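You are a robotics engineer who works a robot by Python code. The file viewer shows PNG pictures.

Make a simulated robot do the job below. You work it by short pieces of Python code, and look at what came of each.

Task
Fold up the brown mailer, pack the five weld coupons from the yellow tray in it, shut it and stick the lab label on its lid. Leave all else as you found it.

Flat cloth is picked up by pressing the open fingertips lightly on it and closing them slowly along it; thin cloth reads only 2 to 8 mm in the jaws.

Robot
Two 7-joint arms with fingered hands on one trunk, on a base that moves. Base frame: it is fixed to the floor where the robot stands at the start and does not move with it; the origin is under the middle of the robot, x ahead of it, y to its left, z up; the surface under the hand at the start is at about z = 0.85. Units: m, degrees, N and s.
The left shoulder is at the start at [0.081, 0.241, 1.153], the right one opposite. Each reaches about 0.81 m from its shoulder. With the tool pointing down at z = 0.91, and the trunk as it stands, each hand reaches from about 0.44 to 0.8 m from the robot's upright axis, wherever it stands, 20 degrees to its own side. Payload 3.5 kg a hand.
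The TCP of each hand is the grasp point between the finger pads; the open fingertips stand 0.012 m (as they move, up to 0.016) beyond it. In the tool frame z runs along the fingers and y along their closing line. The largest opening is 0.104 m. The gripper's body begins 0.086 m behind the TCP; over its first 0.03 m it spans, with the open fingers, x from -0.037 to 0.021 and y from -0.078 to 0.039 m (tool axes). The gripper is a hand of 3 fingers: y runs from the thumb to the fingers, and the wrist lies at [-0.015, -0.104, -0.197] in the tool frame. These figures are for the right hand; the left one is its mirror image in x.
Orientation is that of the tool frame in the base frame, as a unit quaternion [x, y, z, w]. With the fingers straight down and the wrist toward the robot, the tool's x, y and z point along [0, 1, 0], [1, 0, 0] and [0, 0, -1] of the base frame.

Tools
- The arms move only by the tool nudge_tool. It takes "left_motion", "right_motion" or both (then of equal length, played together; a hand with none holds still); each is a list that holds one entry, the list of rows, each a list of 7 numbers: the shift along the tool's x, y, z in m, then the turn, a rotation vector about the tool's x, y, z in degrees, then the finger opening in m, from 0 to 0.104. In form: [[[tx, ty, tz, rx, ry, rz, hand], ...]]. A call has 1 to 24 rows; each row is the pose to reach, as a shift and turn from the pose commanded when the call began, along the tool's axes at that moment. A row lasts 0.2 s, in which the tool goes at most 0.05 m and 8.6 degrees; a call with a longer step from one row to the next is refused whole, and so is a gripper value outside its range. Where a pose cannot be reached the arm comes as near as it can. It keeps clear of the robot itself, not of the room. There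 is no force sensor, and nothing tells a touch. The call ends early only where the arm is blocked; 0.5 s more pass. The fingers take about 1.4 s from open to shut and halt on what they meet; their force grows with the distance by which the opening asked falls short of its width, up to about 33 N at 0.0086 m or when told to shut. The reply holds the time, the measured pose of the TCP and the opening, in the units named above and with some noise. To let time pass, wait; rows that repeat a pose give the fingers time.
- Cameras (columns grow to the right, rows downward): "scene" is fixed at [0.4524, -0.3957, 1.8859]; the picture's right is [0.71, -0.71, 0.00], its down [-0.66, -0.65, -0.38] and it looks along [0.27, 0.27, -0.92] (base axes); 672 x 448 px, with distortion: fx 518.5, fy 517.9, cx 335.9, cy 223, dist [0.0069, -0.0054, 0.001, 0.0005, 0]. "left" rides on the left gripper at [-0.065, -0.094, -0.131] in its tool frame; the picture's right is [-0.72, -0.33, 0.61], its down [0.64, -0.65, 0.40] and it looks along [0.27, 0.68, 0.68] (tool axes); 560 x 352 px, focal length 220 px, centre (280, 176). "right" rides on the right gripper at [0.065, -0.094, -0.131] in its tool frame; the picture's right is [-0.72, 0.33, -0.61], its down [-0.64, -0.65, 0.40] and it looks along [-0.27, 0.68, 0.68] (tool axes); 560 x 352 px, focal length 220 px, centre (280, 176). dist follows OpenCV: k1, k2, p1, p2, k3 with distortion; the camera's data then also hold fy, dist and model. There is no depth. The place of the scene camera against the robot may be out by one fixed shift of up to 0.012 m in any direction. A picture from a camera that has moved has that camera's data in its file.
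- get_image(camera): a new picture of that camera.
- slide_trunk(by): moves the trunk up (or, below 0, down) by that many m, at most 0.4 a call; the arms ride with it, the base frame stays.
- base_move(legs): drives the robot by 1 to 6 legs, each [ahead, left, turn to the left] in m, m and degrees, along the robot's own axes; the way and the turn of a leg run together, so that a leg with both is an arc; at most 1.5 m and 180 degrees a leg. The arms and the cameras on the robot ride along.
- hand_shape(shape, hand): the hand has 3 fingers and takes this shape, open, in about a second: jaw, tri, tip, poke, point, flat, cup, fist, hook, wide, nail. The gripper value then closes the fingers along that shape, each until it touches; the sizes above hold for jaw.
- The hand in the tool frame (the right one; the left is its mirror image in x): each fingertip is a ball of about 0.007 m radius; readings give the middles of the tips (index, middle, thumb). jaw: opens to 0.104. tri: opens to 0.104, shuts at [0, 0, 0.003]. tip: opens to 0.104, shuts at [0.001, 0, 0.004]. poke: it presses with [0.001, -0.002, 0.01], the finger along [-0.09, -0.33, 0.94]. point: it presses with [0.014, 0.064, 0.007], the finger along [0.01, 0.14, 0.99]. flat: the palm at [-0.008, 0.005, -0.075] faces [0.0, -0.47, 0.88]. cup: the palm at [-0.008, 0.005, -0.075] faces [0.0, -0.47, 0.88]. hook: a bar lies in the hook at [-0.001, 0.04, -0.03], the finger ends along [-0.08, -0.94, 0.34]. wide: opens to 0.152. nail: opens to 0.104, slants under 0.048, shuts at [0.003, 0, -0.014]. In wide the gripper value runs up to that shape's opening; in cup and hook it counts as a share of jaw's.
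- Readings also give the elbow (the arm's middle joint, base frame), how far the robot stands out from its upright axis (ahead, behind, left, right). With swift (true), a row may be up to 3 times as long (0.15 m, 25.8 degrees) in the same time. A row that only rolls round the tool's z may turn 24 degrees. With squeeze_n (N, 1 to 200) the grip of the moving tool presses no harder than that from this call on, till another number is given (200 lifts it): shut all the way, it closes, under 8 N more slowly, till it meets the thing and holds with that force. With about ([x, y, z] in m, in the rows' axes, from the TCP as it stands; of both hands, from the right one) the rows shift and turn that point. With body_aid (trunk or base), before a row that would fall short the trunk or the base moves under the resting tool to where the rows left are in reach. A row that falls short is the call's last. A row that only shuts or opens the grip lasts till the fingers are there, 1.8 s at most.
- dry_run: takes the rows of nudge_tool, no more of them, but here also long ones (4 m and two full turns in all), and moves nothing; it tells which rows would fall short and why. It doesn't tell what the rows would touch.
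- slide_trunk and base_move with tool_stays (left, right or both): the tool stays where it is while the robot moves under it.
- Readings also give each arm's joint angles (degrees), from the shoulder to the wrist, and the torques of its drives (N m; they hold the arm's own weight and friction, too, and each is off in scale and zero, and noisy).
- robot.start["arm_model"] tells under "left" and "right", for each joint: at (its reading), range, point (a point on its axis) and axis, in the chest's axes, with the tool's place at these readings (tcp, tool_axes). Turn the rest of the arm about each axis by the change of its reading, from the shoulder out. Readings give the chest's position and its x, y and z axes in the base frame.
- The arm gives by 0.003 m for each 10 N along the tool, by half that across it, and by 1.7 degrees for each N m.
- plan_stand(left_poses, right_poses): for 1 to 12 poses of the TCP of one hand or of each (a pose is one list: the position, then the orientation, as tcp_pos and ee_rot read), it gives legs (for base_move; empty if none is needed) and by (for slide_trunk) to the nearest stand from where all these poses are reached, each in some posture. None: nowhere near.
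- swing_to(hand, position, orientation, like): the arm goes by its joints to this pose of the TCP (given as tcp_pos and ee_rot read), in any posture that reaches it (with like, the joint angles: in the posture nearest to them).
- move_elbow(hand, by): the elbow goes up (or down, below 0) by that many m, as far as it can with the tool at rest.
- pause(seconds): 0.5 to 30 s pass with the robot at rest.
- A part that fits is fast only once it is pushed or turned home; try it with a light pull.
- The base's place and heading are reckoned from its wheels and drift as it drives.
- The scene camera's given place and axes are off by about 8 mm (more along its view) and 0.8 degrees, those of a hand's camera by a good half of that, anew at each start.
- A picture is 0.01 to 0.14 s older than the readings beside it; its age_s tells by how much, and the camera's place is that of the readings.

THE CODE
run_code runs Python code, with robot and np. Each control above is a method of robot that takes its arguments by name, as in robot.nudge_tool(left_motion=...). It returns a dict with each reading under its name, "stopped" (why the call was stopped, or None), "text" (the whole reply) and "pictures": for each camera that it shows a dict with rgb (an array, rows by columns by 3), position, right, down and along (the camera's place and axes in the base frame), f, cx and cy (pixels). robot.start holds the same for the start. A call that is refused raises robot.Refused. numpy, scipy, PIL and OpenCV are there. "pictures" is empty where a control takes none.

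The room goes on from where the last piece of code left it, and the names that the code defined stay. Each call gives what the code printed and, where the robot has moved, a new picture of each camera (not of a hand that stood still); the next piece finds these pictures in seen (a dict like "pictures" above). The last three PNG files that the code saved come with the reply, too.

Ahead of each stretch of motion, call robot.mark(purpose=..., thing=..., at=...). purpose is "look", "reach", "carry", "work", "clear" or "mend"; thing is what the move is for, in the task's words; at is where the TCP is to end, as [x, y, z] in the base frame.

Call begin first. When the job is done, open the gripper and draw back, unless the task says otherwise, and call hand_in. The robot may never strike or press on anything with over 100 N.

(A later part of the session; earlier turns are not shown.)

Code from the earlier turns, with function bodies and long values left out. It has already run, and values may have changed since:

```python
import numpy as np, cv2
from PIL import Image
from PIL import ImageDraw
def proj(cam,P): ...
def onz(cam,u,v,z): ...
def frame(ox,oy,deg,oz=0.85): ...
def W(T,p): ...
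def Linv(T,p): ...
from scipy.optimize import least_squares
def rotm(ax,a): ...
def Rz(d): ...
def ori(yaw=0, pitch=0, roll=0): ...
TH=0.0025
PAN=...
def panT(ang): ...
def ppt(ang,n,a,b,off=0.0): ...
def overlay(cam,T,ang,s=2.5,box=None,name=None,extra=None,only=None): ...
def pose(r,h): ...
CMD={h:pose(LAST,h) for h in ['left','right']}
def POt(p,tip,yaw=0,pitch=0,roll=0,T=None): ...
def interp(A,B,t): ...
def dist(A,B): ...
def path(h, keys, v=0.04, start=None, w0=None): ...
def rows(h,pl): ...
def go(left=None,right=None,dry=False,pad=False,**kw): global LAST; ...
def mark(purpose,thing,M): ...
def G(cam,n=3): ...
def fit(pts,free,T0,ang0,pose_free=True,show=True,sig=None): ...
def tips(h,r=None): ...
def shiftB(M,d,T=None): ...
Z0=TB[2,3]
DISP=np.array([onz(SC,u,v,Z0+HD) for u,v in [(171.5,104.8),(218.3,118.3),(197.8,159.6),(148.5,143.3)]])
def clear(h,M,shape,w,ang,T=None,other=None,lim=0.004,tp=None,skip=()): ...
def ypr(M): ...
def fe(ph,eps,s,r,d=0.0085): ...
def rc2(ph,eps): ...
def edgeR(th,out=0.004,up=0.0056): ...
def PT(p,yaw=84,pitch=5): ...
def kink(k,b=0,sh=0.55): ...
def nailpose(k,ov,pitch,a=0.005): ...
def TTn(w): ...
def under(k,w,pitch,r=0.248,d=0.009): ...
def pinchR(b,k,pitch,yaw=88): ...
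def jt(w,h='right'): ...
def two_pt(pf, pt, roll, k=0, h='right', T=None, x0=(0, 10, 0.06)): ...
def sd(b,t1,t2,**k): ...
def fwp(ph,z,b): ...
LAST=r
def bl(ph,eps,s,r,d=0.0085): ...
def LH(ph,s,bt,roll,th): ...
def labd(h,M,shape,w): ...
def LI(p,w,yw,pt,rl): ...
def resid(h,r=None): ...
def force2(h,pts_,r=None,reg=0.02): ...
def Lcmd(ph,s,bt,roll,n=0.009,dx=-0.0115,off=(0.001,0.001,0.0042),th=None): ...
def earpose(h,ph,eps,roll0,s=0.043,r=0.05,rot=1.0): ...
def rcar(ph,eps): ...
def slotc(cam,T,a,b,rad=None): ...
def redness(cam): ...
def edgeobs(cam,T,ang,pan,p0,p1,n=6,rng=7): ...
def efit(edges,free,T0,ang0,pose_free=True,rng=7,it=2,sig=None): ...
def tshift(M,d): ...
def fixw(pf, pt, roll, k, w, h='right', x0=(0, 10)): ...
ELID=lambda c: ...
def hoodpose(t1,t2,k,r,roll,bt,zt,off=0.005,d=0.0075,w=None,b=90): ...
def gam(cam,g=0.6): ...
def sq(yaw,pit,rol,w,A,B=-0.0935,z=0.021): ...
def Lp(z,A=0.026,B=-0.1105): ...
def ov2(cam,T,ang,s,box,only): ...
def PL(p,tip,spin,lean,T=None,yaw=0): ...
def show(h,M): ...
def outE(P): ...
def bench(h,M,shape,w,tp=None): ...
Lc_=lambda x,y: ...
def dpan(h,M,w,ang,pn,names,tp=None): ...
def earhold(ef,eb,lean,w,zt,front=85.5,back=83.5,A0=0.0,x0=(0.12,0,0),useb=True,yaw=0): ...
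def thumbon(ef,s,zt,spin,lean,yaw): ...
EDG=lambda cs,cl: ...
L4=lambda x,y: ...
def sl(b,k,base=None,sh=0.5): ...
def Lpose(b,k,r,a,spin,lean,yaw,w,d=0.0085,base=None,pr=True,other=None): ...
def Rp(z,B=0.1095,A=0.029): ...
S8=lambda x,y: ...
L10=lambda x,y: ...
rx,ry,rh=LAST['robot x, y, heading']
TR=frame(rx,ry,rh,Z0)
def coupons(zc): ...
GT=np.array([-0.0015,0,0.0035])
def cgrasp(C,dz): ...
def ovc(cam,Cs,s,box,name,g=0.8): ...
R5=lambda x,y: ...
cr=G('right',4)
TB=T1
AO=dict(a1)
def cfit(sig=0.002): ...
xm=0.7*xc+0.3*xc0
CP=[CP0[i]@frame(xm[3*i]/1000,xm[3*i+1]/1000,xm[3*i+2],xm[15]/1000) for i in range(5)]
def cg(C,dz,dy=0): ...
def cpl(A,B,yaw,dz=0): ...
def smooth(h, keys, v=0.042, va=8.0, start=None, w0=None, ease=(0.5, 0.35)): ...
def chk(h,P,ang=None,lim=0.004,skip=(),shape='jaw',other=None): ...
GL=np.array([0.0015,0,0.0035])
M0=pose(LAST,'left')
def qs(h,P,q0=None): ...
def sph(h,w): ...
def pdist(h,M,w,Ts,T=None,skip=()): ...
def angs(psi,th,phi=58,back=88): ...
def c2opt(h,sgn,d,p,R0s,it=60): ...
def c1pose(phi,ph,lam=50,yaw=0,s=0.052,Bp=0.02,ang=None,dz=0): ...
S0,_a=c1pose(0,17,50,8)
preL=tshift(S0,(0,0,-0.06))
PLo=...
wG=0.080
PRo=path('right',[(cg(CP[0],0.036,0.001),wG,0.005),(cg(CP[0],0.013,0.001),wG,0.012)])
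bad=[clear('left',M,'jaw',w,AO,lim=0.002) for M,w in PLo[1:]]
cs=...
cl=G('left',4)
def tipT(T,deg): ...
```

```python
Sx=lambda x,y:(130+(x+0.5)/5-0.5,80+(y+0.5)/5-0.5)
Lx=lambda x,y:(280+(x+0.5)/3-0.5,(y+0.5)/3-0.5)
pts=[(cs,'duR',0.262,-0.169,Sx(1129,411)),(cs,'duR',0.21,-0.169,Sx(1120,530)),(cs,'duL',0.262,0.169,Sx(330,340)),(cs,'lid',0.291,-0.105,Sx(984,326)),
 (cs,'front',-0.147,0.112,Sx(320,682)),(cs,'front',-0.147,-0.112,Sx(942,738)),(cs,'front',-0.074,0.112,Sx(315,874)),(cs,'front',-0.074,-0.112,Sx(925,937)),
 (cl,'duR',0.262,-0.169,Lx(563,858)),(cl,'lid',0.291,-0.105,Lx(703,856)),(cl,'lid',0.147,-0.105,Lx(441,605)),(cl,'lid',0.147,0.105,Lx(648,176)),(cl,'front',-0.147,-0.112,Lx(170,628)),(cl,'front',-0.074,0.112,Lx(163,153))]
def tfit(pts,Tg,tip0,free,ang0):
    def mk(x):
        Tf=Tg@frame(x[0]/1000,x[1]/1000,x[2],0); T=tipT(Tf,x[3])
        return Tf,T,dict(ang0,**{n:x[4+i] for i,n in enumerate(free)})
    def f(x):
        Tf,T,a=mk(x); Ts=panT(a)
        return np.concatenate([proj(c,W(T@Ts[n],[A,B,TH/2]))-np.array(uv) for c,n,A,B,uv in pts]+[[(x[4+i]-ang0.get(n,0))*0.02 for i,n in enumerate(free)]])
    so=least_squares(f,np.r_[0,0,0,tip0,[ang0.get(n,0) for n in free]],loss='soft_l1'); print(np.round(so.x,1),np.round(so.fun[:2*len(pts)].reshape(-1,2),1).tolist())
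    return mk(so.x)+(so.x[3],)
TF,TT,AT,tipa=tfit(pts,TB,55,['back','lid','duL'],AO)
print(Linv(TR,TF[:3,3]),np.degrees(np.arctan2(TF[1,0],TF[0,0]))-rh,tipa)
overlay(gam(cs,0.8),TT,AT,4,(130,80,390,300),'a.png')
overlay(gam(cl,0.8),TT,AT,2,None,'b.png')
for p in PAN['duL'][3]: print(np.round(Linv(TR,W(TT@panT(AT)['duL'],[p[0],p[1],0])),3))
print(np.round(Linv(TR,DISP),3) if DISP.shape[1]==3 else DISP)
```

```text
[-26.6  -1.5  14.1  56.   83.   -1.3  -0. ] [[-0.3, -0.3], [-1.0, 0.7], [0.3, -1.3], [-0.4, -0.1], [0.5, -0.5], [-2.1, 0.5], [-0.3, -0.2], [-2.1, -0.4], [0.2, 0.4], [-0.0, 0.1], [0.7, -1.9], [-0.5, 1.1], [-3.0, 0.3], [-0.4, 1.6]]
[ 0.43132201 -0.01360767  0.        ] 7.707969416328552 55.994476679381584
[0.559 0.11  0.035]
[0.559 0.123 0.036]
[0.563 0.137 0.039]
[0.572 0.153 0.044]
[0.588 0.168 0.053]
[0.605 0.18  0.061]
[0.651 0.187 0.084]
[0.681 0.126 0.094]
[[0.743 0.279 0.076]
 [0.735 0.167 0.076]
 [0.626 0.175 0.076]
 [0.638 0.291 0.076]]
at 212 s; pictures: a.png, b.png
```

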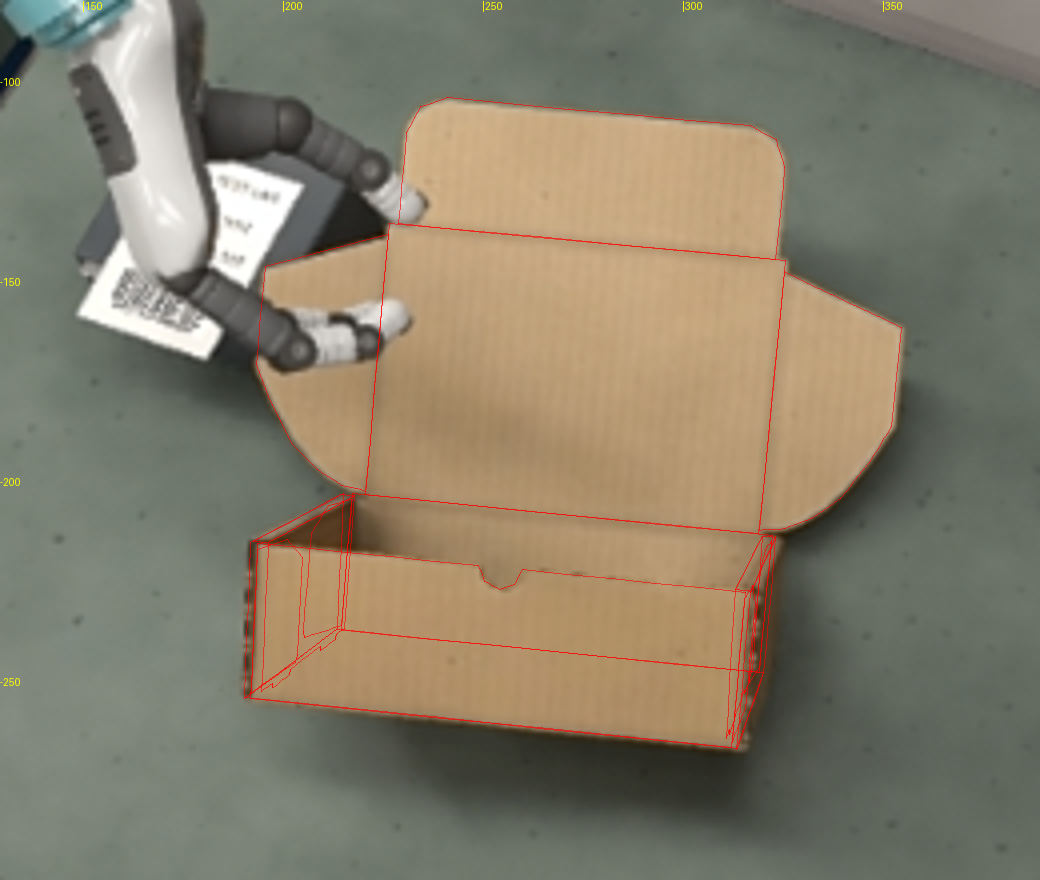

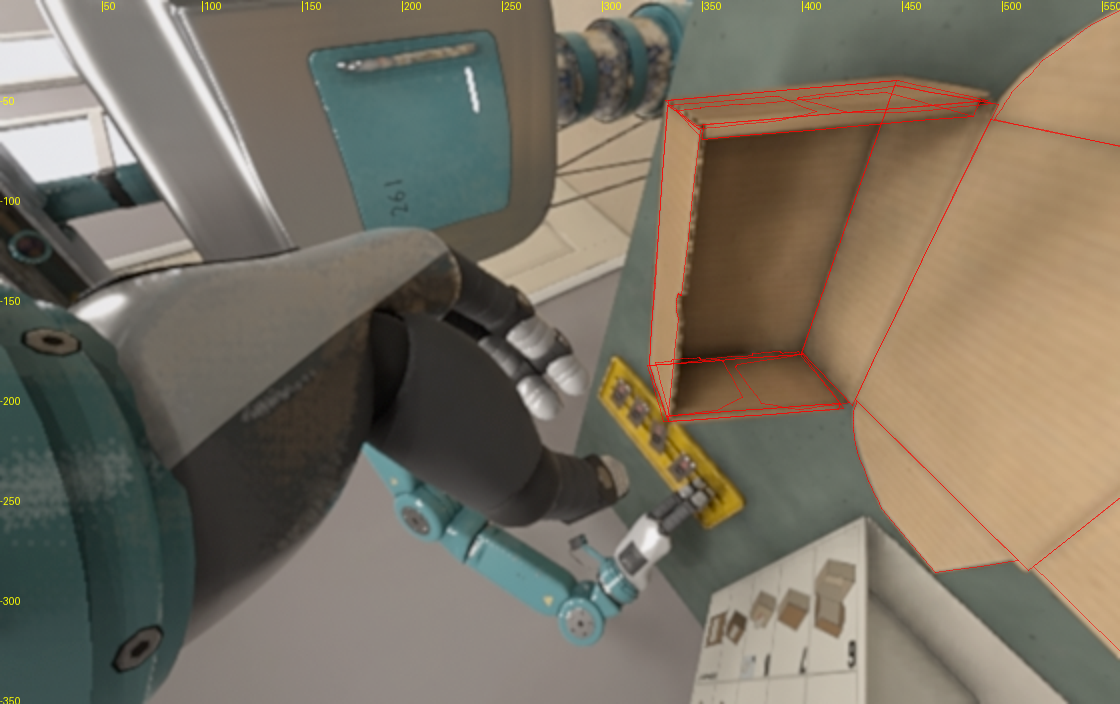

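```python
from scipy.optimize import brentq
def Rh(ph,lam,yaw=0): return Rz(yaw)@rotm([0,-1,0],np.radians(ph))@rotm([1,0,0],np.radians(-lam))@ori(180)
wF=0.032; TsT=panT(AT); Bp=0.04
def gaps(M,T,w):
    dd,P,R,N=pdist('left',M,w,TsT,T); v=dd['front']; th=np.char.startswith(N,'thumb'); return v[th].min(),v[~th].min()
def stage(tau,ph,dz,lam=45,w=wF,side='thumb',gap=0):
    T=tipT(TF,tau); e=Linv(TF,W(T@TsT['front'],[-0.147,Bp,TH/2])); R=Rh(ph,lam); tp=jt(w,'left')[2]
    def mk(a):
        M=np.eye(4); M[:3,:3]=R; M[:3,3]=e+[a,0,-dz]-R@tp; return TF@M
    if side=='thumb':
        aa=np.arange(0.03,-0.005,-0.0005); a=next(a for a in aa if gaps(mk(a),T,w)[0]<=gap)
    else:
        aa=np.arange(0.012,0.06,0.0005); a=next(a for a in aa if gaps(mk(a),T,w)[1]<=gap)
    M=mk(a); print(tau,ph,side,round(a,4),'gaps',np.round(gaps(M,T,w),4),np.round(Linv(TF,M[:3,3]),3),clear('left',M,'jaw',w,AT,T=T,lim=0.015,skip=('front',)))
    return M
SS=[stage(56,0,0.009,gap=0.006),stage(56,0,0.009),stage(48,3,0.009),stage(40,6,0.009),stage(32,10,0.009),stage(24,14,0.009),stage(16,18,0.008,side='f',gap=0.004),stage(8,22,0.008,side='f',gap=0.002),stage(0,26,0.008,side='f',gap=0.003)]
_=qs('left',SS)
```

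```text
56 0 thumb 0.0125 gaps [ 0.0058 -0.0017] [0.043 0.042 0.157] 
56 0 thumb 0.006 gaps [-0.0004  0.0019] [0.037 0.042 0.157] 
48 3 thumb 0.0065 gaps [-0.0003  0.0053] [0.014 0.042 0.151] 
40 6 thumb 0.007 gaps [-0.0001  0.0085] [-0.007  0.042  0.142] 
32 10 thumb 0.0075 gaps [-0.      0.0111] [-0.027  0.042  0.13 ] 
24 14 thumb 0.008 gaps [-0.      0.0137] [-0.045  0.042  0.115] 
16 18 f 0.022 gaps [0.0125 0.0036] [-0.047  0.042  0.099] 
8 22 f 0.0265 gaps [0.0158 0.0017] [-0.057  0.042  0.079] 
0 26 f 0.028 gaps [0.0163 0.0029] [-0.067  0.042  0.058] 
[ 80  26 -72  72 -52  89  37] 0 0.0 mg 26 wr [0.075 0.2   0.307] el [-0.164  0.344  0.292]
[ 84  27 -79  74 -47  85  36] 0 0.0 mg 30 wr [0.068 0.198 0.307] el [-0.165  0.353  0.307]
[ 85  31 -82  84 -48  78  37] 0 0.0 mg 37 wr [0.039 0.191 0.307] el [-0.175  0.371  0.311]
[ 84  34 -84  93 -51  73  40] 0 0.0 mg 42 wr [0.01  0.183 0.302] el [-0.184  0.384  0.31 ]
[ 83  37 -84 101 -57  67  43] 0 0.0 mg 43 wr [-0.02   0.176  0.296] el [-0.194  0.395  0.305]
[ 81  39 -85 108 -64  63  46] 0 0.0 mg 36 wr [-0.049  0.169  0.286] el [-0.202  0.403  0.297]
[ 78  40 -85 111 -71  61  47] 0 0.0 mg 33 wr [-0.063  0.165  0.273] el [-0.207  0.405  0.287]
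[ 75  40 -85 115 -79  58  50] 0 0.0 mg 29 wr [-0.084  0.16   0.257] el [-0.214  0.407  0.275]
[ 72  41 -86 118 -88  55  52] 0 0.0 mg 26 wr [-0.106  0.154  0.238] el [-0.221  0.408  0.261]
at 212 s; pictures: none, as the robot has not moved
```

```python
SS=[(stage(56,-6,0.008,w=0.04,gap=0.006),0.04),(stage(56,-6,0.009,w=0.04),0.04),(stage(50,-3,0.009,w=0.04),0.04),(stage(44,1,0.009,w=0.036),0.036),(stage(38,5,0.009,w=0.031),0.031),(stage(32,9,0.009,w=0.026),0.026),(stage(26,13,0.009,w=0.021),0.021),
    (stage(19,17,0.009,w=0.021,side='f',gap=0.002),0.021),(stage(12,20,0.009,w=0.021,side='f',gap=0.001),0.021),(stage(6,23,0.009,w=0.021,side='f',gap=0.001),0.021),(stage(0,26,0.009,w=0.021,side='f',gap=0.002),0.021)]
up=shiftB(SS[0][0],(0.004,0,0.05),TF)
Pm=smooth('left',[(up,0.04),(SS[0][0],0.04)],ease=(0.5,0.25))
for M,w in Pm: print(np.round(Linv(TF,M[:3,3]),3),clear('left',M,'jaw',w,AT,T=TT,lim=0.01))
Pm2=Pm+SS[1:]
print(len(Pm2),[tuple(np.round(dist(a[0],b[0]),3)) for a,b in zip(Pm2[:-1],Pm2[1:])])
_=go(left=Pm2,dry=True)
```

```text
56 -6 thumb 0.0125 gaps [0.0056 0.0085] [0.039 0.042 0.161] 
56 -6 thumb 0.006 gaps [-0.      0.0112] [0.033 0.042 0.16 ] 
50 -3 thumb 0.006 gaps [-0.0003  0.0136] [0.016 0.042 0.155] 
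44 1 thumb 0.0065 gaps [-0.0002  0.0122] [0.001 0.042 0.149] 
38 5 thumb 0.0065 gaps [-0.0004  0.0102] [-0.012  0.042  0.141] 
32 9 thumb 0.007 gaps [-0.0002  0.0077] [-0.024  0.042  0.131] 
26 13 thumb 0.0075 gaps [-0.     0.005] [-0.036  0.042  0.12 ] 
19 17 f 0.013 gaps [0.0046 0.0018] [-0.045  0.042  0.106] 
12 20 f 0.0165 gaps [0.0072 0.0008] [-0.055  0.042  0.09 ] 
6 23 f 0.0185 gaps [0.0084 0.0006] [-0.063  0.042  0.075] 
0 26 f 0.0195 gaps [0.0086 0.0016] [-0.07   0.042  0.059] 
[0.109 0.04  0.287] 
[0.085 0.041 0.257] 
[0.063 0.041 0.223] 
[0.048 0.042 0.193] 
[0.042 0.042 0.174] thumb1|front:6
[0.039 0.042 0.161] thumb1|front:5 thumb2|front:8 index1|front:9
16 [(np.float64(0.038), np.float64(6.897)), (np.float64(0.04), np.float64(6.421)), (np.float64(0.033), np.float64(4.21)), (np.float64(0.021), np.float64(1.648)), (np.float64(0.013), np.float64(0.353)), (np.float64(0.007), np.float64(0.0)), (np.float64(0.018), np.float64(3.0)), (np.float64(0.016), np.float64(4.0)), (np.float64(0.016), np.float64(4.0)), (np.float64(0.015), np.float64(4.0)), (np.float64(0.015), np.float64(4.0)), (np.float64(0.017), np.float64(4.0)), (np.float64(0.019), np.float64(3.0)), (np.float64(0.017), np.float64(3.0)), (np.float64(0.018), np.float64(3.0))]
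16 rows; every row is in reach
left fingertips at the last pose, as now bent (base frame): [[0.469, -0.086, 0.892], [0.473, -0.099, 0.902], [0.503, -0.064, 0.917]]
at 212 s; pictures: scene
```

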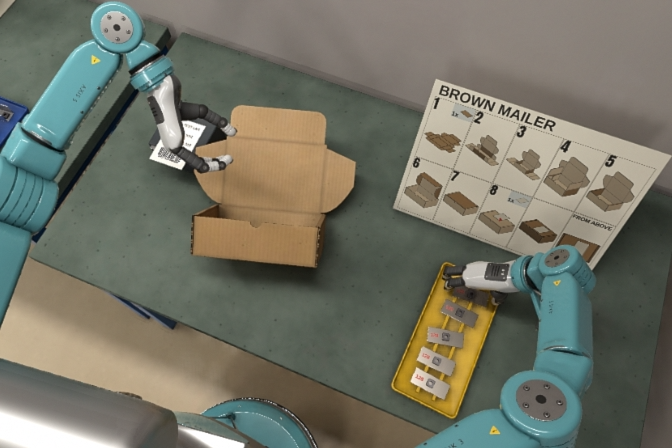

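```python
mark('mend','brown mailer',Pm2[-1][0])
r=go(left=Pm2)
cs=G('scene',4); cl=G('left',4)
overlay(gam(cs,0.8),TF,AT,3,(130,100,430,370),'a.png')
```

```text
t 216.0 stopped None
  left box [-0.1062  0.0227  0.0549] err mm [-1.3  0.8 -4.1] deg 0.5 w 0.0123 jaw q [55.8, 38.6, -68.4, 119.5, -95.9, 67.7, 52.9]
     tips [[-0.0058, 0.0133, 0.0021], [0.0112, 0.0132, 0.0029], [-0.0005, -0.0116, 0.0032]] tq [8.96, 1.1, 5.23, 3.02, 0.33, -0.39, -0.06] elbow [-0.247  0.402  0.202]
  right box [ 0.0821 -0.4097  0.0292] err mm [ 0.4  1.3 -1. ] deg 0.2 w 0.0805 jaw q [92.5, 55.3, -117.0, 50.8, -32.4, 71.5, 72.9]
     tips [[0.0056, 0.0472, 0.0034], [-0.0114, 0.047, 0.0041], [0.0, -0.0469, 0.0032]] tq [15.17, 0.72, 4.38, -1.56, 0.24, 0.3, 0.3] elbow [-0.154 -0.477  0.333]
  TEXT: ["left joints allow a turn about the tool's z of: [100.0, -200.0]"]
  force L [-0.2  0.2  0.3] R [-0.1 -0.5 -0.2]
at 216 s; pictures: scene, left, a.png
```

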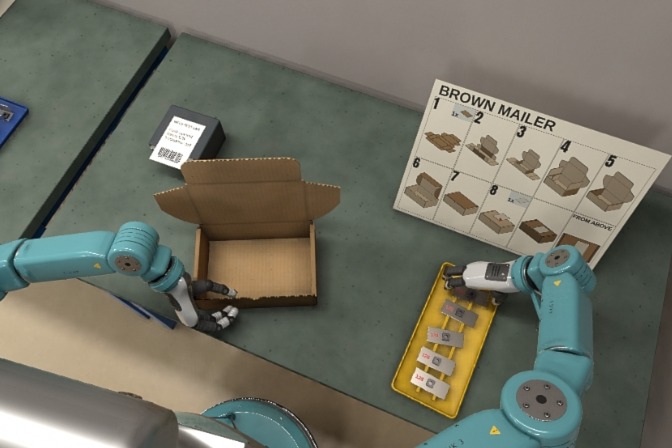

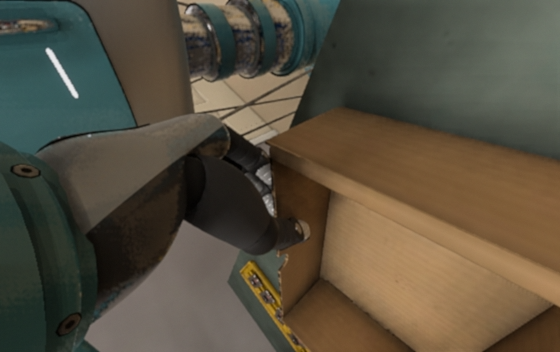

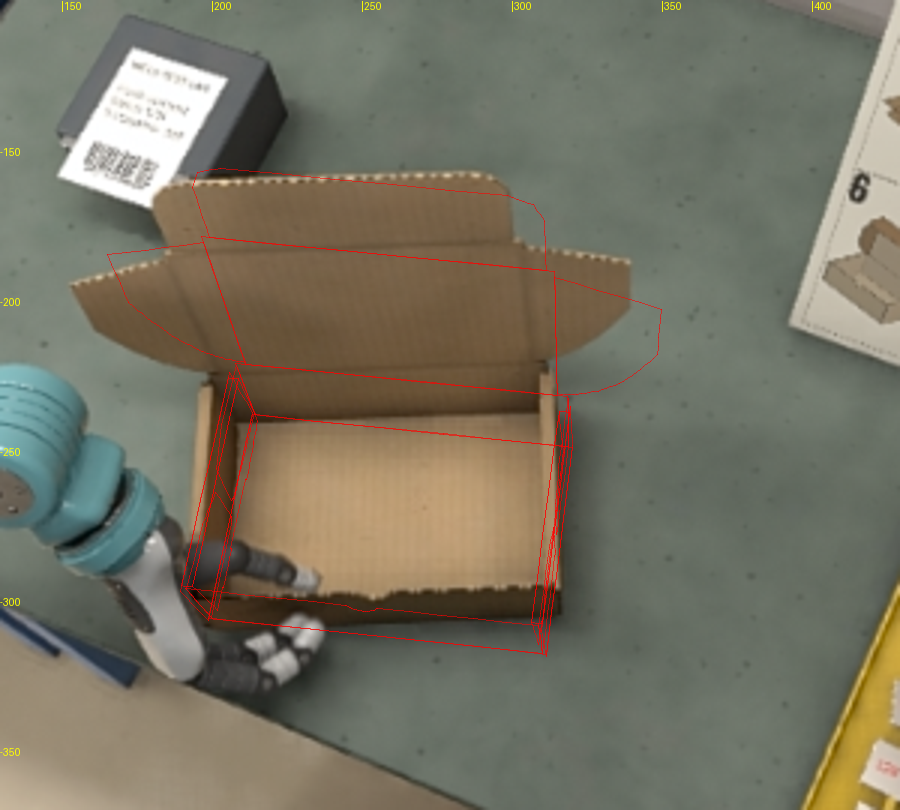

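```python
S3=lambda x,y:(130+(x+0.5)/3-0.5,100+(y+0.5)/3-0.5)
T1,a1=fit([(cs,'duL',0.262,0.169,S3(70,285)),(cs,'duR',0.262,-0.169,S3(631,262)),(cs,'front',-0.147,-0.112,S3(555,588)),(cs,'lid',0.147,0.105,S3(222,373))],[],TF,AT)
T1,a1=efit(ELID(cs)+[(cs,'front',(-0.147,-0.1),(-0.147,-0.02))],['back'],T1,a1,rng=3)
print(Linv(TR,T1[:3,3]),np.degrees(np.arctan2(T1[1,0],T1[0,0]))-rh)
TB=T1; AO=dict(a1); print(tips('left'))
overlay(gam(cs,0.8),TB,AO,3,(130,100,430,370),'a.png'); overlay(gam(cl,0.8),TB,AO,2,None,'b.png')
def pushsim(T,pc,goal,c=0.095,n=40):
    # sticking point push: pc in box frame (2d), goal in TR (2d)
    X=np.linalg.inv(TR)@T; th=np.arctan2(X[1,0],X[0,0]); R2=lambda t:np.array([[np.cos(t),-np.sin(t)],[np.sin(t),np.cos(t)]])
    p=X[:2,3]+R2(th)@pc; st=(np.array(goal)-p)/n; rb=pc-np.array([0.029,0])
    for i in range(n):
        r=R2(th)@rb; th+=(r[0]*st[1]-r[1]*st[0])/(c*c+r@r); p=p+st
    return np.round(p-R2(th)@pc,3),round(np.degrees(th),1)
pc=np.array([-0.076,tips('left')[:2,1].mean()]); p0=Linv(TR,W(TB,np.r_[pc,0]))[:2]; print(pc,p0)
for d in [(0.04,0.0),(0.04,0.02),(0.045,0.03),(0.05,0.03),(0.05,0.04)]: print(d,pushsim(TB,pc,p0+d),pushsim(TB,pc,p0+d,0.12))
```

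```text
shift [6.1 3.3 9. ] {} res [[0.6, -0.4], [0.3, -0.7], [-0.4, 0.2], [-0.5, 1.5]]
n 30 shift [ 6.93  1.51 -0.21] {'back': np.float64(85.2)} rms 0.2
[ 0.44312937 -0.00606551  0.        ] 16.460607978113266
[[-0.08634272  0.05328448  0.04396322]
 [-0.09313121  0.04163798  0.05435194]
 [-0.066225    0.04576441  0.05767584]]
[-0.076       0.04746123] [0.35679582 0.01791545]
(0.04, 0.0) (array([ 0.482, -0.009]), np.float64(14.7)) (array([ 0.483, -0.008]), np.float64(15.0))
(0.04, 0.02) (array([0.479, 0.002]), np.float64(8.3)) (array([0.48 , 0.004]), np.float64(10.0))
(0.045, 0.03) (array([0.481, 0.007]), np.float64(4.8)) (array([0.483, 0.01 ]), np.float64(7.2))
(0.05, 0.03) (array([0.486, 0.006]), np.float64(4.4)) (array([0.488, 0.01 ]), np.float64(6.9))
(0.05, 0.04) (array([0.484, 0.012]), np.float64(1.2)) (array([0.486, 0.016]), np.float64(4.4))
at 216 s; pictures: a.png, b.png
```

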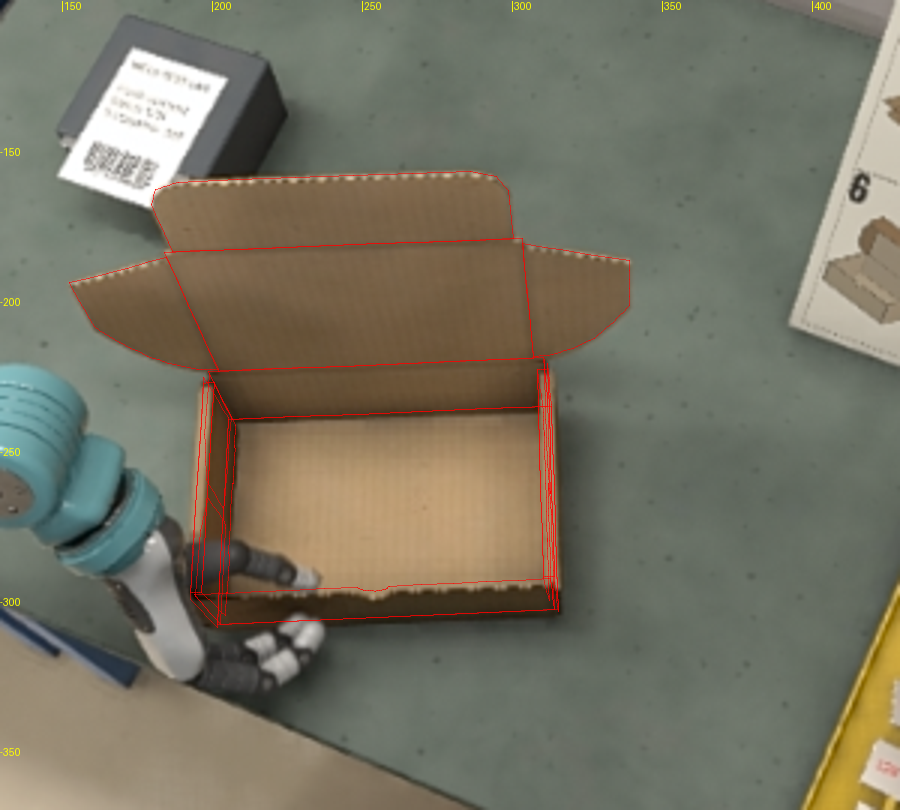

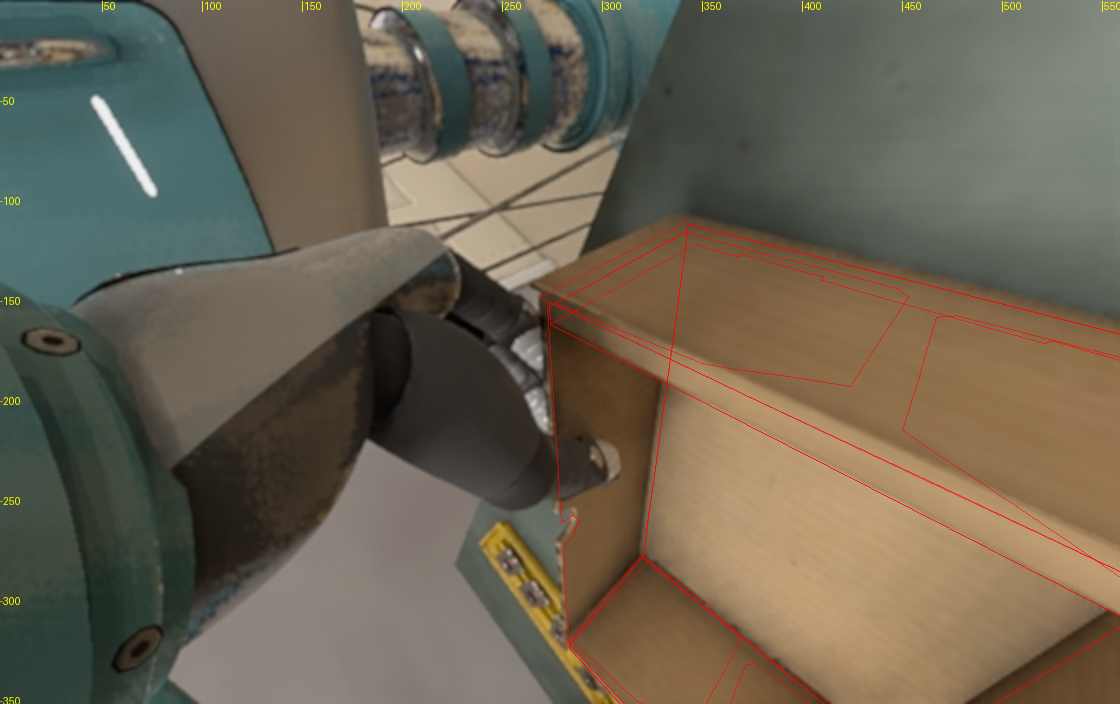

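```python
Mc=CMD['left'].copy(); Mc[:3,3]+=TB[:3,:3]@np.array([0.002,0,0.003])
Me=Mc.copy(); Me[:3,:3]=Rz(-12)@Mc[:3,:3]; Me[:3,3]+=TR[:3,:3]@np.array([0.035,0.034,0])
print(pushsim(TB,pc,p0+(0.037,0.034)),clear('left',pose(LAST,'left'),'jaw',0.012,AO,lim=0.025,skip=('front',)))
P=[(Mc,0.0),(Mc,0.0)]+path('left',[(Me,0.0,0.0125)],start=Mc,w0=0.0)+[(Me,0.034)]
mark('mend','brown mailer',Me)
r=go(left=P,squeeze_n=8)
cs=G('scene',4); cl=G('left',4)
TG2=TR@frame(0.472,0.008,3.5,0)
overlay(gam(cs,0.8),TG2,AO,3,(130,100,430,370),'a.png')
```

```text
(array([0.473, 0.01 ]), np.float64(4.1)) thumb3|stL:16 thumb3|inL:16 thumb3|outL:19 thumb3|feL:22 thumb2|stL:24 thumb2|inL:24 palm|outL:24
t 218.8 stopped None
  left box [-0.0331  0.0703  0.0583] err mm [-1.9 -0.5 -3.7] deg 0.3 w 0.033 jaw q [60.0, 38.4, -66.1, 106.0, -82.5, 77.7, 29.4]
     tips [[-0.0063, 0.0242, 0.0044], [0.0102, 0.0238, 0.0044], [0.0006, -0.0252, 0.0028]] tq [10.54, 1.05, 6.11, 2.13, 0.45, -0.24, -0.01] elbow [-0.049  0.447  0.22 ]
  right box [-0.0719 -0.4223  0.0292] err mm [ 0.8  1.  -1. ] deg 0.2 w 0.0805 jaw q [92.5, 55.3, -117.0, 50.9, -32.4, 71.4, 73.0]
     tips [[0.0056, 0.0472, 0.0034], [-0.0114, 0.047, 0.0041], [0.0, -0.0469, 0.0032]] tq [15.02, 0.68, 4.41, -1.63, 0.25, 0.32, 0.29] elbow [-0.316 -0.393  0.333]
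  TEXT: ["left joints allow a turn about the tool's z of: [110.0, -280.0]"]
  force L [0.4 0.1 0.3] R [-0.3 -0.4 -0.2]
at 219 s; pictures: scene, left, a.png
```

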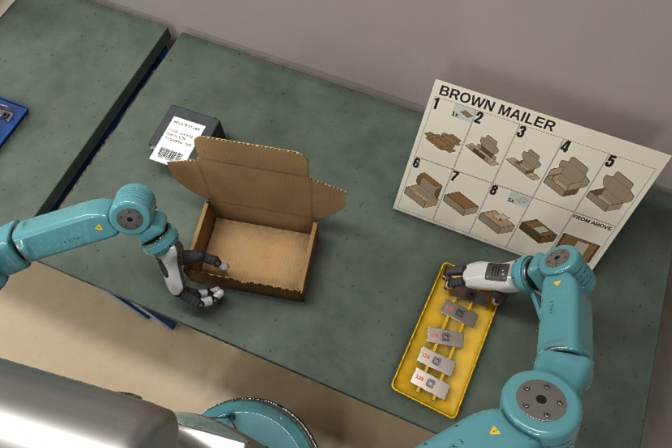

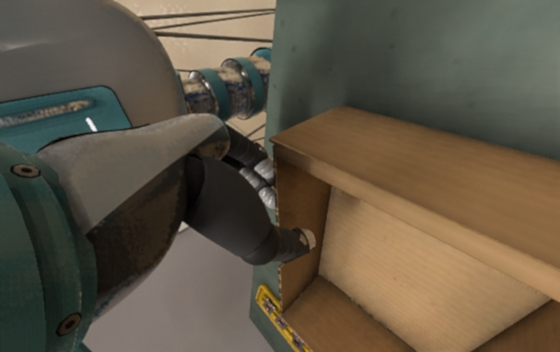

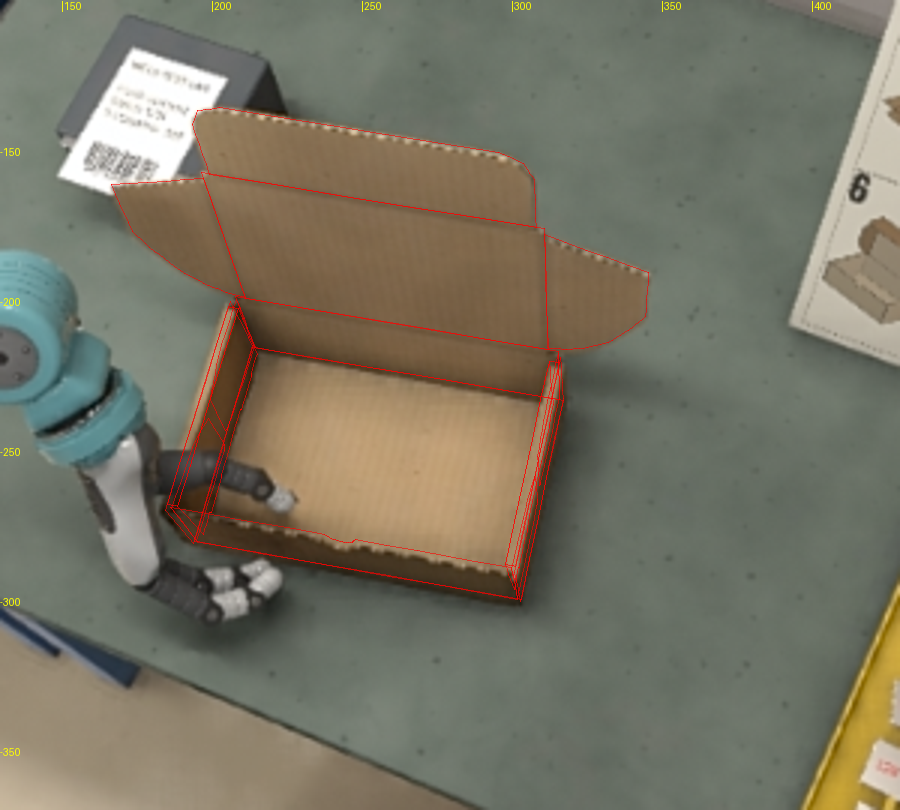

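```python
T1,a1=efit(ELID(cs)+[(cs,'front',(-0.147,-0.1),(-0.147,-0.02))],['back'],TG2,AO,rng=3,sig=(2,2,1))
TB=T1; AO=dict(a1); print(Linv(TR,T1[:3,3]),np.degrees(np.arctan2(T1[1,0],T1[0,0]))-rh); print(tips('left'))
S0,_a=c1pose(0,17,50,10); preL=tshift(S0,(0,0,-0.06))
M0=CMD['left']
PLo=smooth('left',[(shiftB(M0,(0.003,0.01,0.08)),0.034),(interp(shiftB(M0,(0.0,0.02,0.36)),preL,0.45),0.034),(preL,0.034)],ease=(0.3,0.35))
chk('left',PLo,lim=0.012)
_=go(left=PLo+[(S0,0.034)],dry=True)
```

```text
n 30 shift [ 0.21  0.7  -0.26] {'back': np.float64(85.4)} rms 0.21
[0.47216277 0.00871343 0.        ] 3.244612897145849
[[-0.09615993  0.05151126  0.04078459]
 [-0.1024761   0.04057635  0.05141209]
 [-0.05539142  0.04222044  0.06802683]]
0 [-0.076  0.05   0.077] 0.034 37 
1 [-0.073  0.053  0.102] 0.034 36 
2 [-0.068  0.056  0.139] 0.034 36 
3 [-0.06   0.059  0.178] 0.034 37 
4 [-0.051  0.061  0.217] 0.034 37 
5 [-0.04   0.063  0.255] 0.034 35 
6 [-0.026  0.065  0.292] 0.034 33 
7 [0.    0.066 0.322] 0.034 30 
8 [0.038 0.067 0.328] 0.034 29 
9 [0.065 0.067 0.317] 0.034 28 
10 [0.08  0.067 0.307] 0.034 28 
12 rows; every row is in reach
left fingertips at the last pose, as now bent (base frame): [[0.639, 0.04, 1.105], [0.644, 0.029, 1.118], [0.673, 0.07, 1.125]]
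at 219 s; pictures: scene
```

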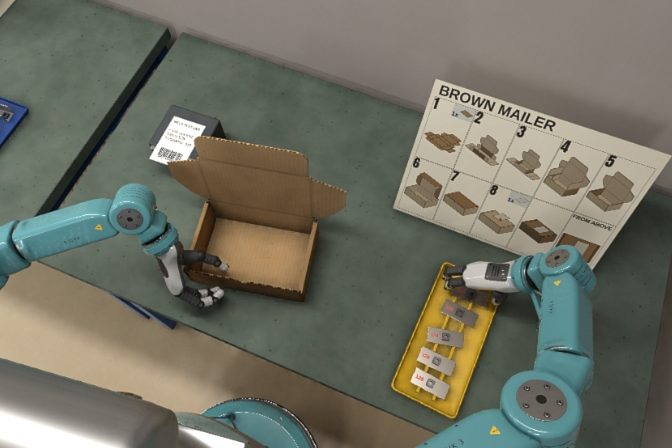

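```python
Gp=cg(CP[0],0.0005,0.0005)
PRo=path('right',[(Gp,wG,0.007)])
PRo=PRo+[PRo[-1]]*2+[(Gp,0.0)]
mark('reach','first weld coupon',Gp)
r=go(left=PLo,right=PRo,pad=True,squeeze_n=10)
cr2=G('right',4); cs=G('scene',4)
ovc(cr2,CP,4,(160,110,400,330),'a.png'); print(r['right_fingertips'])
print(np.round(Linv(CP[0],W(pose(r,'right'),r['right_fingertips'])),4))
```

```text
t 221.4 stopped None
  left box [0.0803 0.0681 0.3047] err mm [ 0.6  1.2 -2.3] deg 0.1 w 0.0333 jaw q [91.7, 24.3, -55.0, 62.5, -63.0, 100.1, 36.9]
     tips [[-0.0063, 0.0242, 0.0044], [0.0102, 0.0238, 0.0044], [0.0006, -0.0252, 0.0028]] tq [14.33, 0.09, 5.3, 2.0, 0.58, -0.29, 0.05] elbow [-0.108  0.34   0.352]
  right box [-0.0031 -0.4418  0.0189] err mm [0.7 0.5 1.2] deg 0.2 w 0.0536 jaw q [90.4, 54.1, -116.3, 48.2, -31.3, 71.8, 71.3]
     tips [[0.006, 0.0281, 0.0032], [-0.0118, 0.0298, 0.0041], [0.0003, -0.042, 0.003]] tq [12.03, 0.86, 2.6, -0.94, -0.35, 0.02, 0.19] elbow [-0.247 -0.464  0.329]
  TEXT: ["left joints allow a turn about the tool's z of: [340.0, -120.0]", "right joints allow a turn about the tool's z of: [50.0, -20.0]"]
  force L [-0.1 -0.5 -0.3] R [-0.   0.1 -7.5]
[[0.006, 0.0281, 0.0032], [-0.0118, 0.0298, 0.0041], [0.0003, -0.042, 0.003]]
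[[-0.0069  0.0292  0.0039]
 [ 0.0109  0.0309  0.003 ]
 [-0.0011 -0.0409  0.0038]]
at 221 s; pictures: scene, right, left, a.png
```

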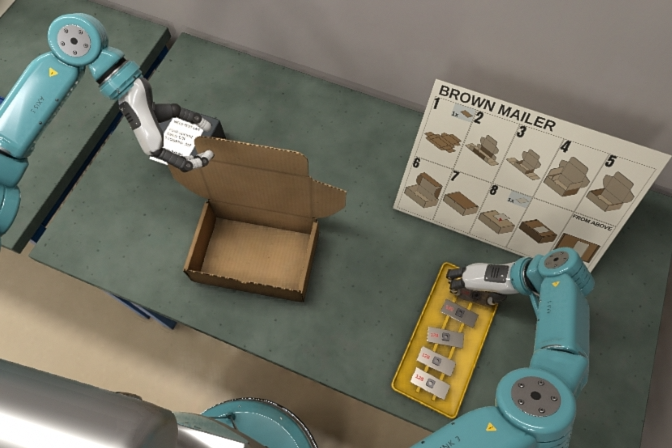

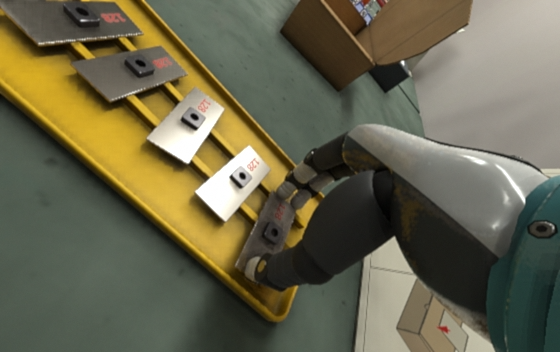

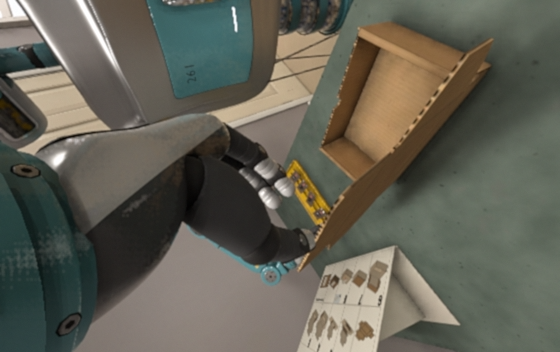

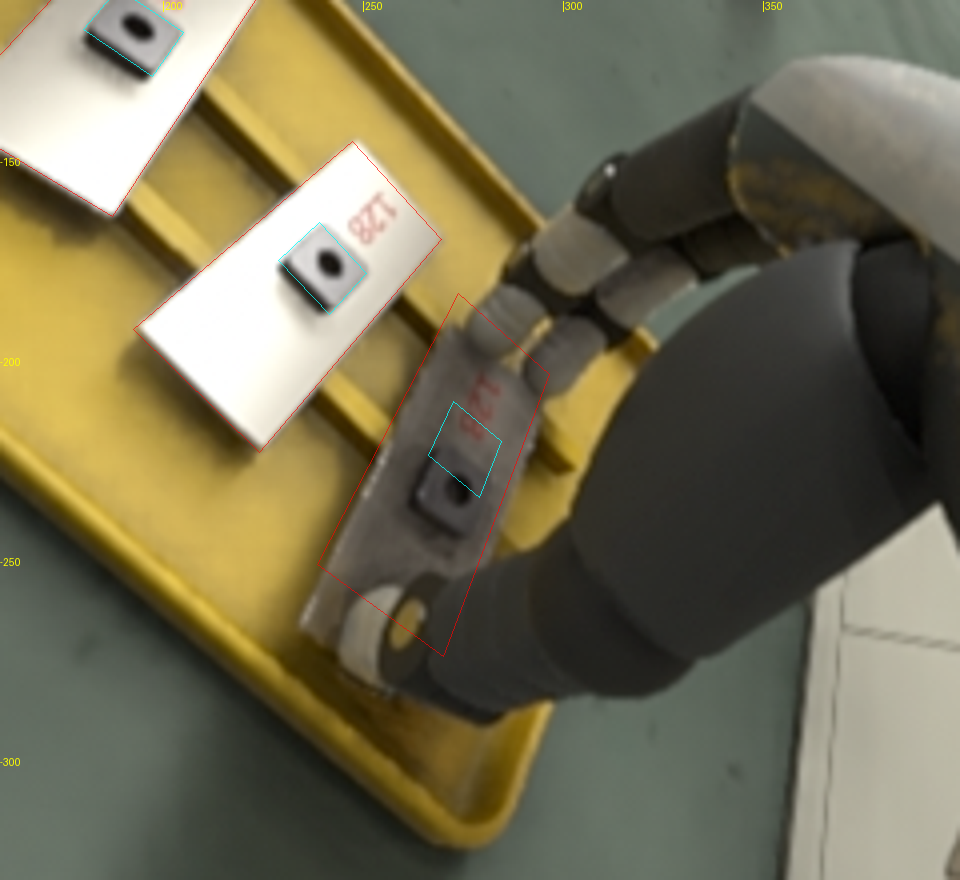

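```python
def drawtips(I,cam,h,s,box,r=None):
    r=LAST if r is None else r; D=ImageDraw.Draw(I,'RGBA'); cv=lambda uv:((uv[0]-box[0]+0.5)*s-0.5,(uv[1]-box[1]+0.5)*s-0.5)
    for p in W(pose(r,h),r[h+'_fingertips']):
        d=p-np.array(cam['position']); d/=np.linalg.norm(d); a=np.cross(d,[0,0,1.]); a/=np.linalg.norm(a); b=np.cross(d,a)
        t=np.linspace(0,2*np.pi,25); D.line([cv(q) for q in proj(cam,p+0.007*(np.outer(np.cos(t),a)+np.outer(np.sin(t),b)))],fill=(0,255,0,200))
    return I
bx=(215,165,325,300)
I=overlay(gam(cr2,0.6),TB,None,8,bx); drawtips(I,cr2,'right',8,bx).save('a.png')
bx=(435,255,520,325)
I=overlay(gam(cs,0.7),TB,None,10,bx); drawtips(I,cs,'right',10,bx).save('b.png')
```

```text
at 221 s; pictures: a.png, b.png
```

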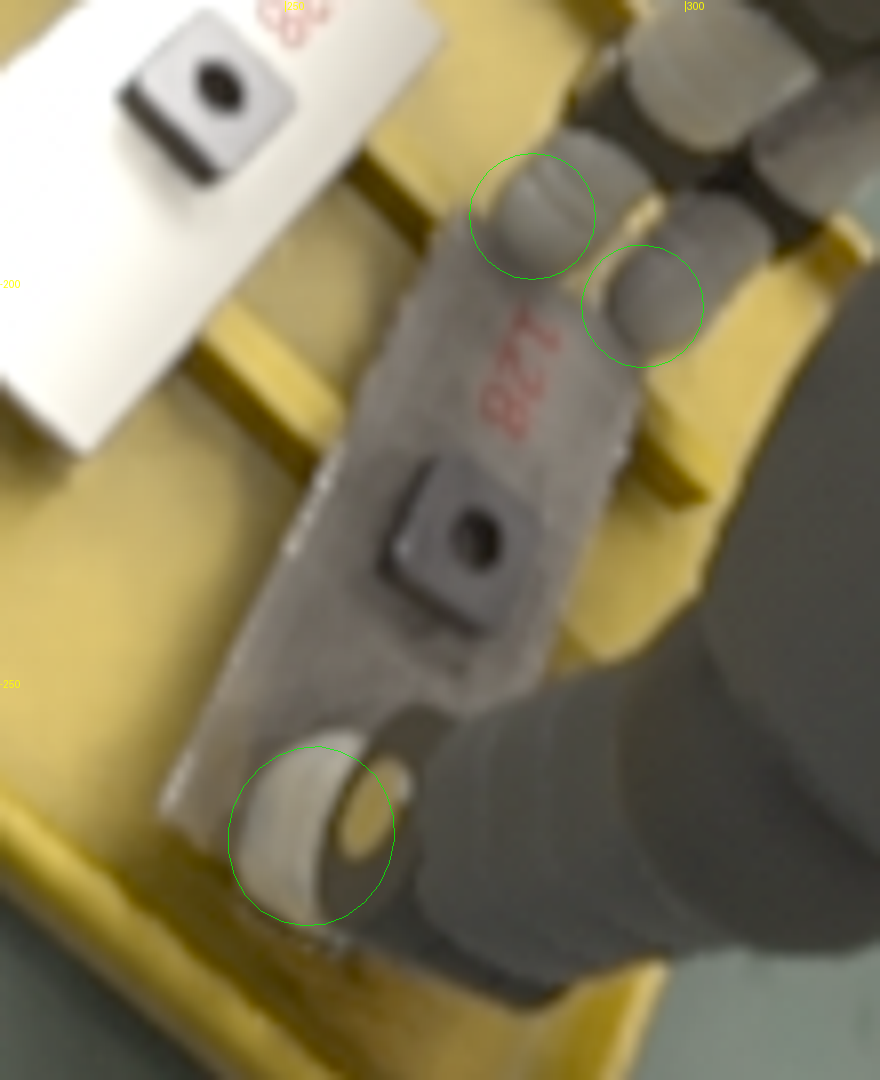

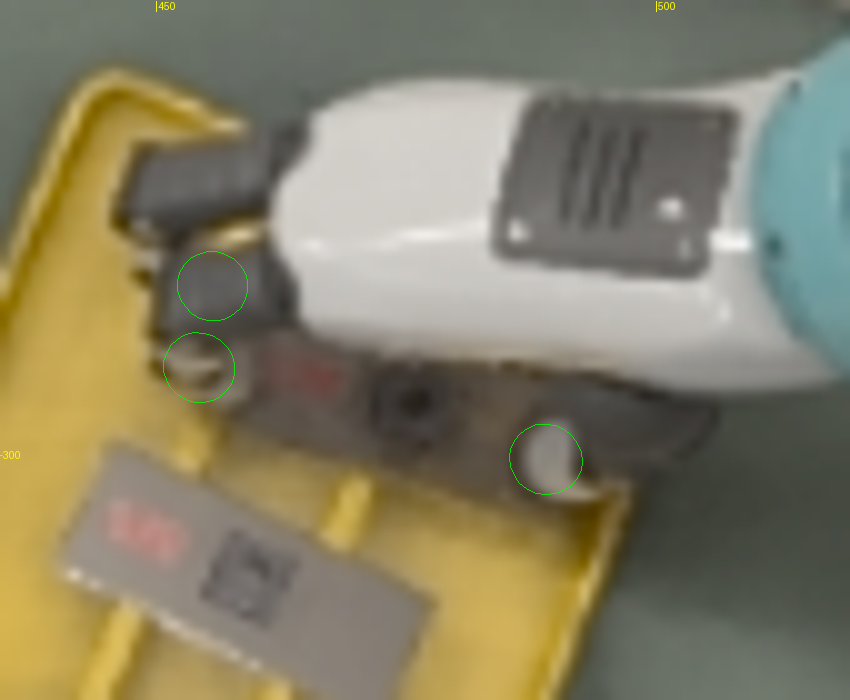

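```python
E8=lambda x,y:(215+(x+0.5)/8-0.5,165+(y+0.5)/8-0.5)
# nut height from coupon 2's hole, along the ray
for z in (0.003,0.004,0.005,0.006): print('nut',z,np.round(Linv(CP[1],onz(cr2,*E8(220,88),CP[1][2,3]+z)),4),[np.round(Linv(CP[1],onz(cr2,*E8(*p),CP[1][2,3]+z))[:2],4).tolist() for p in [(130,78),(212,168),(297,103),(208,10)]])
def mkc(x):
    M=np.eye(4); M[:3,:3]=rotm([1,0,0],np.radians(x[3])); p=np.array([0,-0.018,-0.0015]); M[:3,3]=p-M[:3,:3]@p
    return CP[0]@M@frame(x[0]/1000,x[1]/1000,x[2],0)
def f(x):
    C=mkc(x); o=[proj(cr2,W(C,[-0.0147,-0.035,-0.0005]))-E8(162,815),proj(cr2,W(C,[0,0,0.0045]))-E8(478,540),0.4*(proj(cr2,W(C,[-0.0147,0.035,0]))-E8(468,203))]
    for sx,uv in [(1,(638,420)),(1,(562,610)),(-1,(410,295)),(-1,(330,460))]:
        a,b=proj(cr2,W(C,[[sx*0.0147,-0.01,0],[sx*0.0147,0.03,0]])); d=(b-a)/np.linalg.norm(b-a); e=np.array(E8(*uv))-a; o.append([d[0]*e[1]-d[1]*e[0]])
    o.append(1.0*(proj(cs,W(C,[0,0,0.0045])+np.r_[xm[18:20]/1000,0])-(435+41.6-0.45,255+40.2-0.45)))
    return np.concatenate(o)
so=least_squares(f,[0,-12,0,8]); print(np.round(so.x,1),np.round(so.fun,1)); C1=mkc(so.x)
print(np.round(Linv(C1,W(pose(LAST,'right'),LAST['right_fingertips'])),4))
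# rail end foot (floor) and top, triangulated between the hover picture and this one
bx=(240,190,320,270)
overlay(gam(cr,0.6),TB,None,8,(215,200,295,280)).save('a.png')
```

```text
nut 0.003 [0.0004 0.0033 0.003 ] [[-0.0064, -0.004], [0.0053, -0.0044], [0.0071, 0.0094], [-0.006, 0.0092]]
nut 0.004 [0.0003 0.0025 0.004 ] [[-0.0064, -0.0048], [0.0052, -0.0051], [0.007, 0.0085], [-0.006, 0.0083]]
nut 0.005 [0.0003 0.0016 0.005 ] [[-0.0065, -0.0055], [0.0051, -0.0059], [0.0069, 0.0076], [-0.0061, 0.0075]]
nut 0.006 [0.0002 0.0008 0.006 ] [[-0.0065, -0.0063], [0.005, -0.0067], [0.0068, 0.0068], [-0.0061, 0.0066]]
[ 1.3 -8.5  3.1  5.5] [-0.2  0.1 -0.5 -0.1 -0.  -0.5  0.7  0.1 -0.8 -0.7 -0.6 -0.1]
[[-0.0062  0.0384 -0.0006]
 [ 0.0117  0.0391 -0.0016]
 [-0.0042 -0.0316  0.006 ]]
at 221 s; pictures: a.png
```

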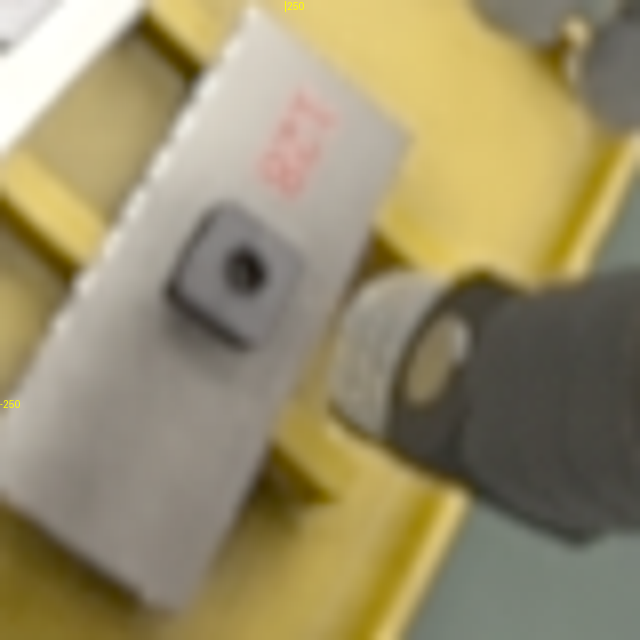

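```python
def ng(C,dz,dy=0,dx=0): return POt((dx,dy,0.006+dz),GT,90,3,0,T=C)
C1=CP[0]@frame(0.001,-0.0095,2,0)
Mc=CMD['right']
P=[(shiftB(Mc,(0,0,0.001)),0.064),(shiftB(Mc,(0,0,0.001)),0.064),(shiftB(Mc,(0,0,0.008)),0.064),(ng(C1,0.005),0.045),(ng(C1,0.004),0.028),(ng(C1,0.004),0.028)]
mark('mend','first weld coupon',P[-1][0])
r=go(right=P)
cr2=G('right',4); cs=G('scene',4); bx=(215,165,335,300)
I=ovc(cr2,[C1],8,bx,None,0.6); drawtips(I,cr2,'right',8,bx).save('a.png')
print(np.round(Linv(C1,W(pose(r,'right'),r['right_fingertips'])),4))
```

```text
t 223.1 stopped None
  left box [0.0809 0.0682 0.3046] err mm [ 1.1  1.3 -2.4] deg 0.2 w 0.0333 jaw q [91.6, 24.5, -55.0, 62.7, -63.0, 100.0, 37.0]
     tips [[-0.0063, 0.0242, 0.0044], [0.0102, 0.0238, 0.0044], [0.0006, -0.0252, 0.0028]] tq [14.7, -0.64, 5.26, 1.6, 0.51, -0.3, 0.01] elbow [-0.109  0.342  0.355]
  right box [-0.0051 -0.4524  0.0247] err mm [-0.5  0.1 -0.7] deg 0.1 w 0.0374 jaw q [87.8, 52.0, -114.2, 39.6, -28.6, 79.0, 65.9]
     tips [[0.0062, 0.024, 0.0031], [-0.0105, 0.0238, 0.0032], [0.0012, -0.0219, 0.0018]] tq [15.28, 1.65, 3.44, -1.77, -0.02, 0.26, 0.31] elbow [-0.239 -0.459  0.319]
  TEXT: ["right joints allow a turn about the tool's z of: [60.0, -10.0]"]
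  force L [-0.1 -0.9 -0.5] R [-0.  -0.8 -1.1]
[[-0.0082  0.024   0.011 ]
 [ 0.0085  0.0238  0.0108]
 [-0.0033 -0.0219  0.0099]]
at 223 s; pictures: scene, right, a.png
```

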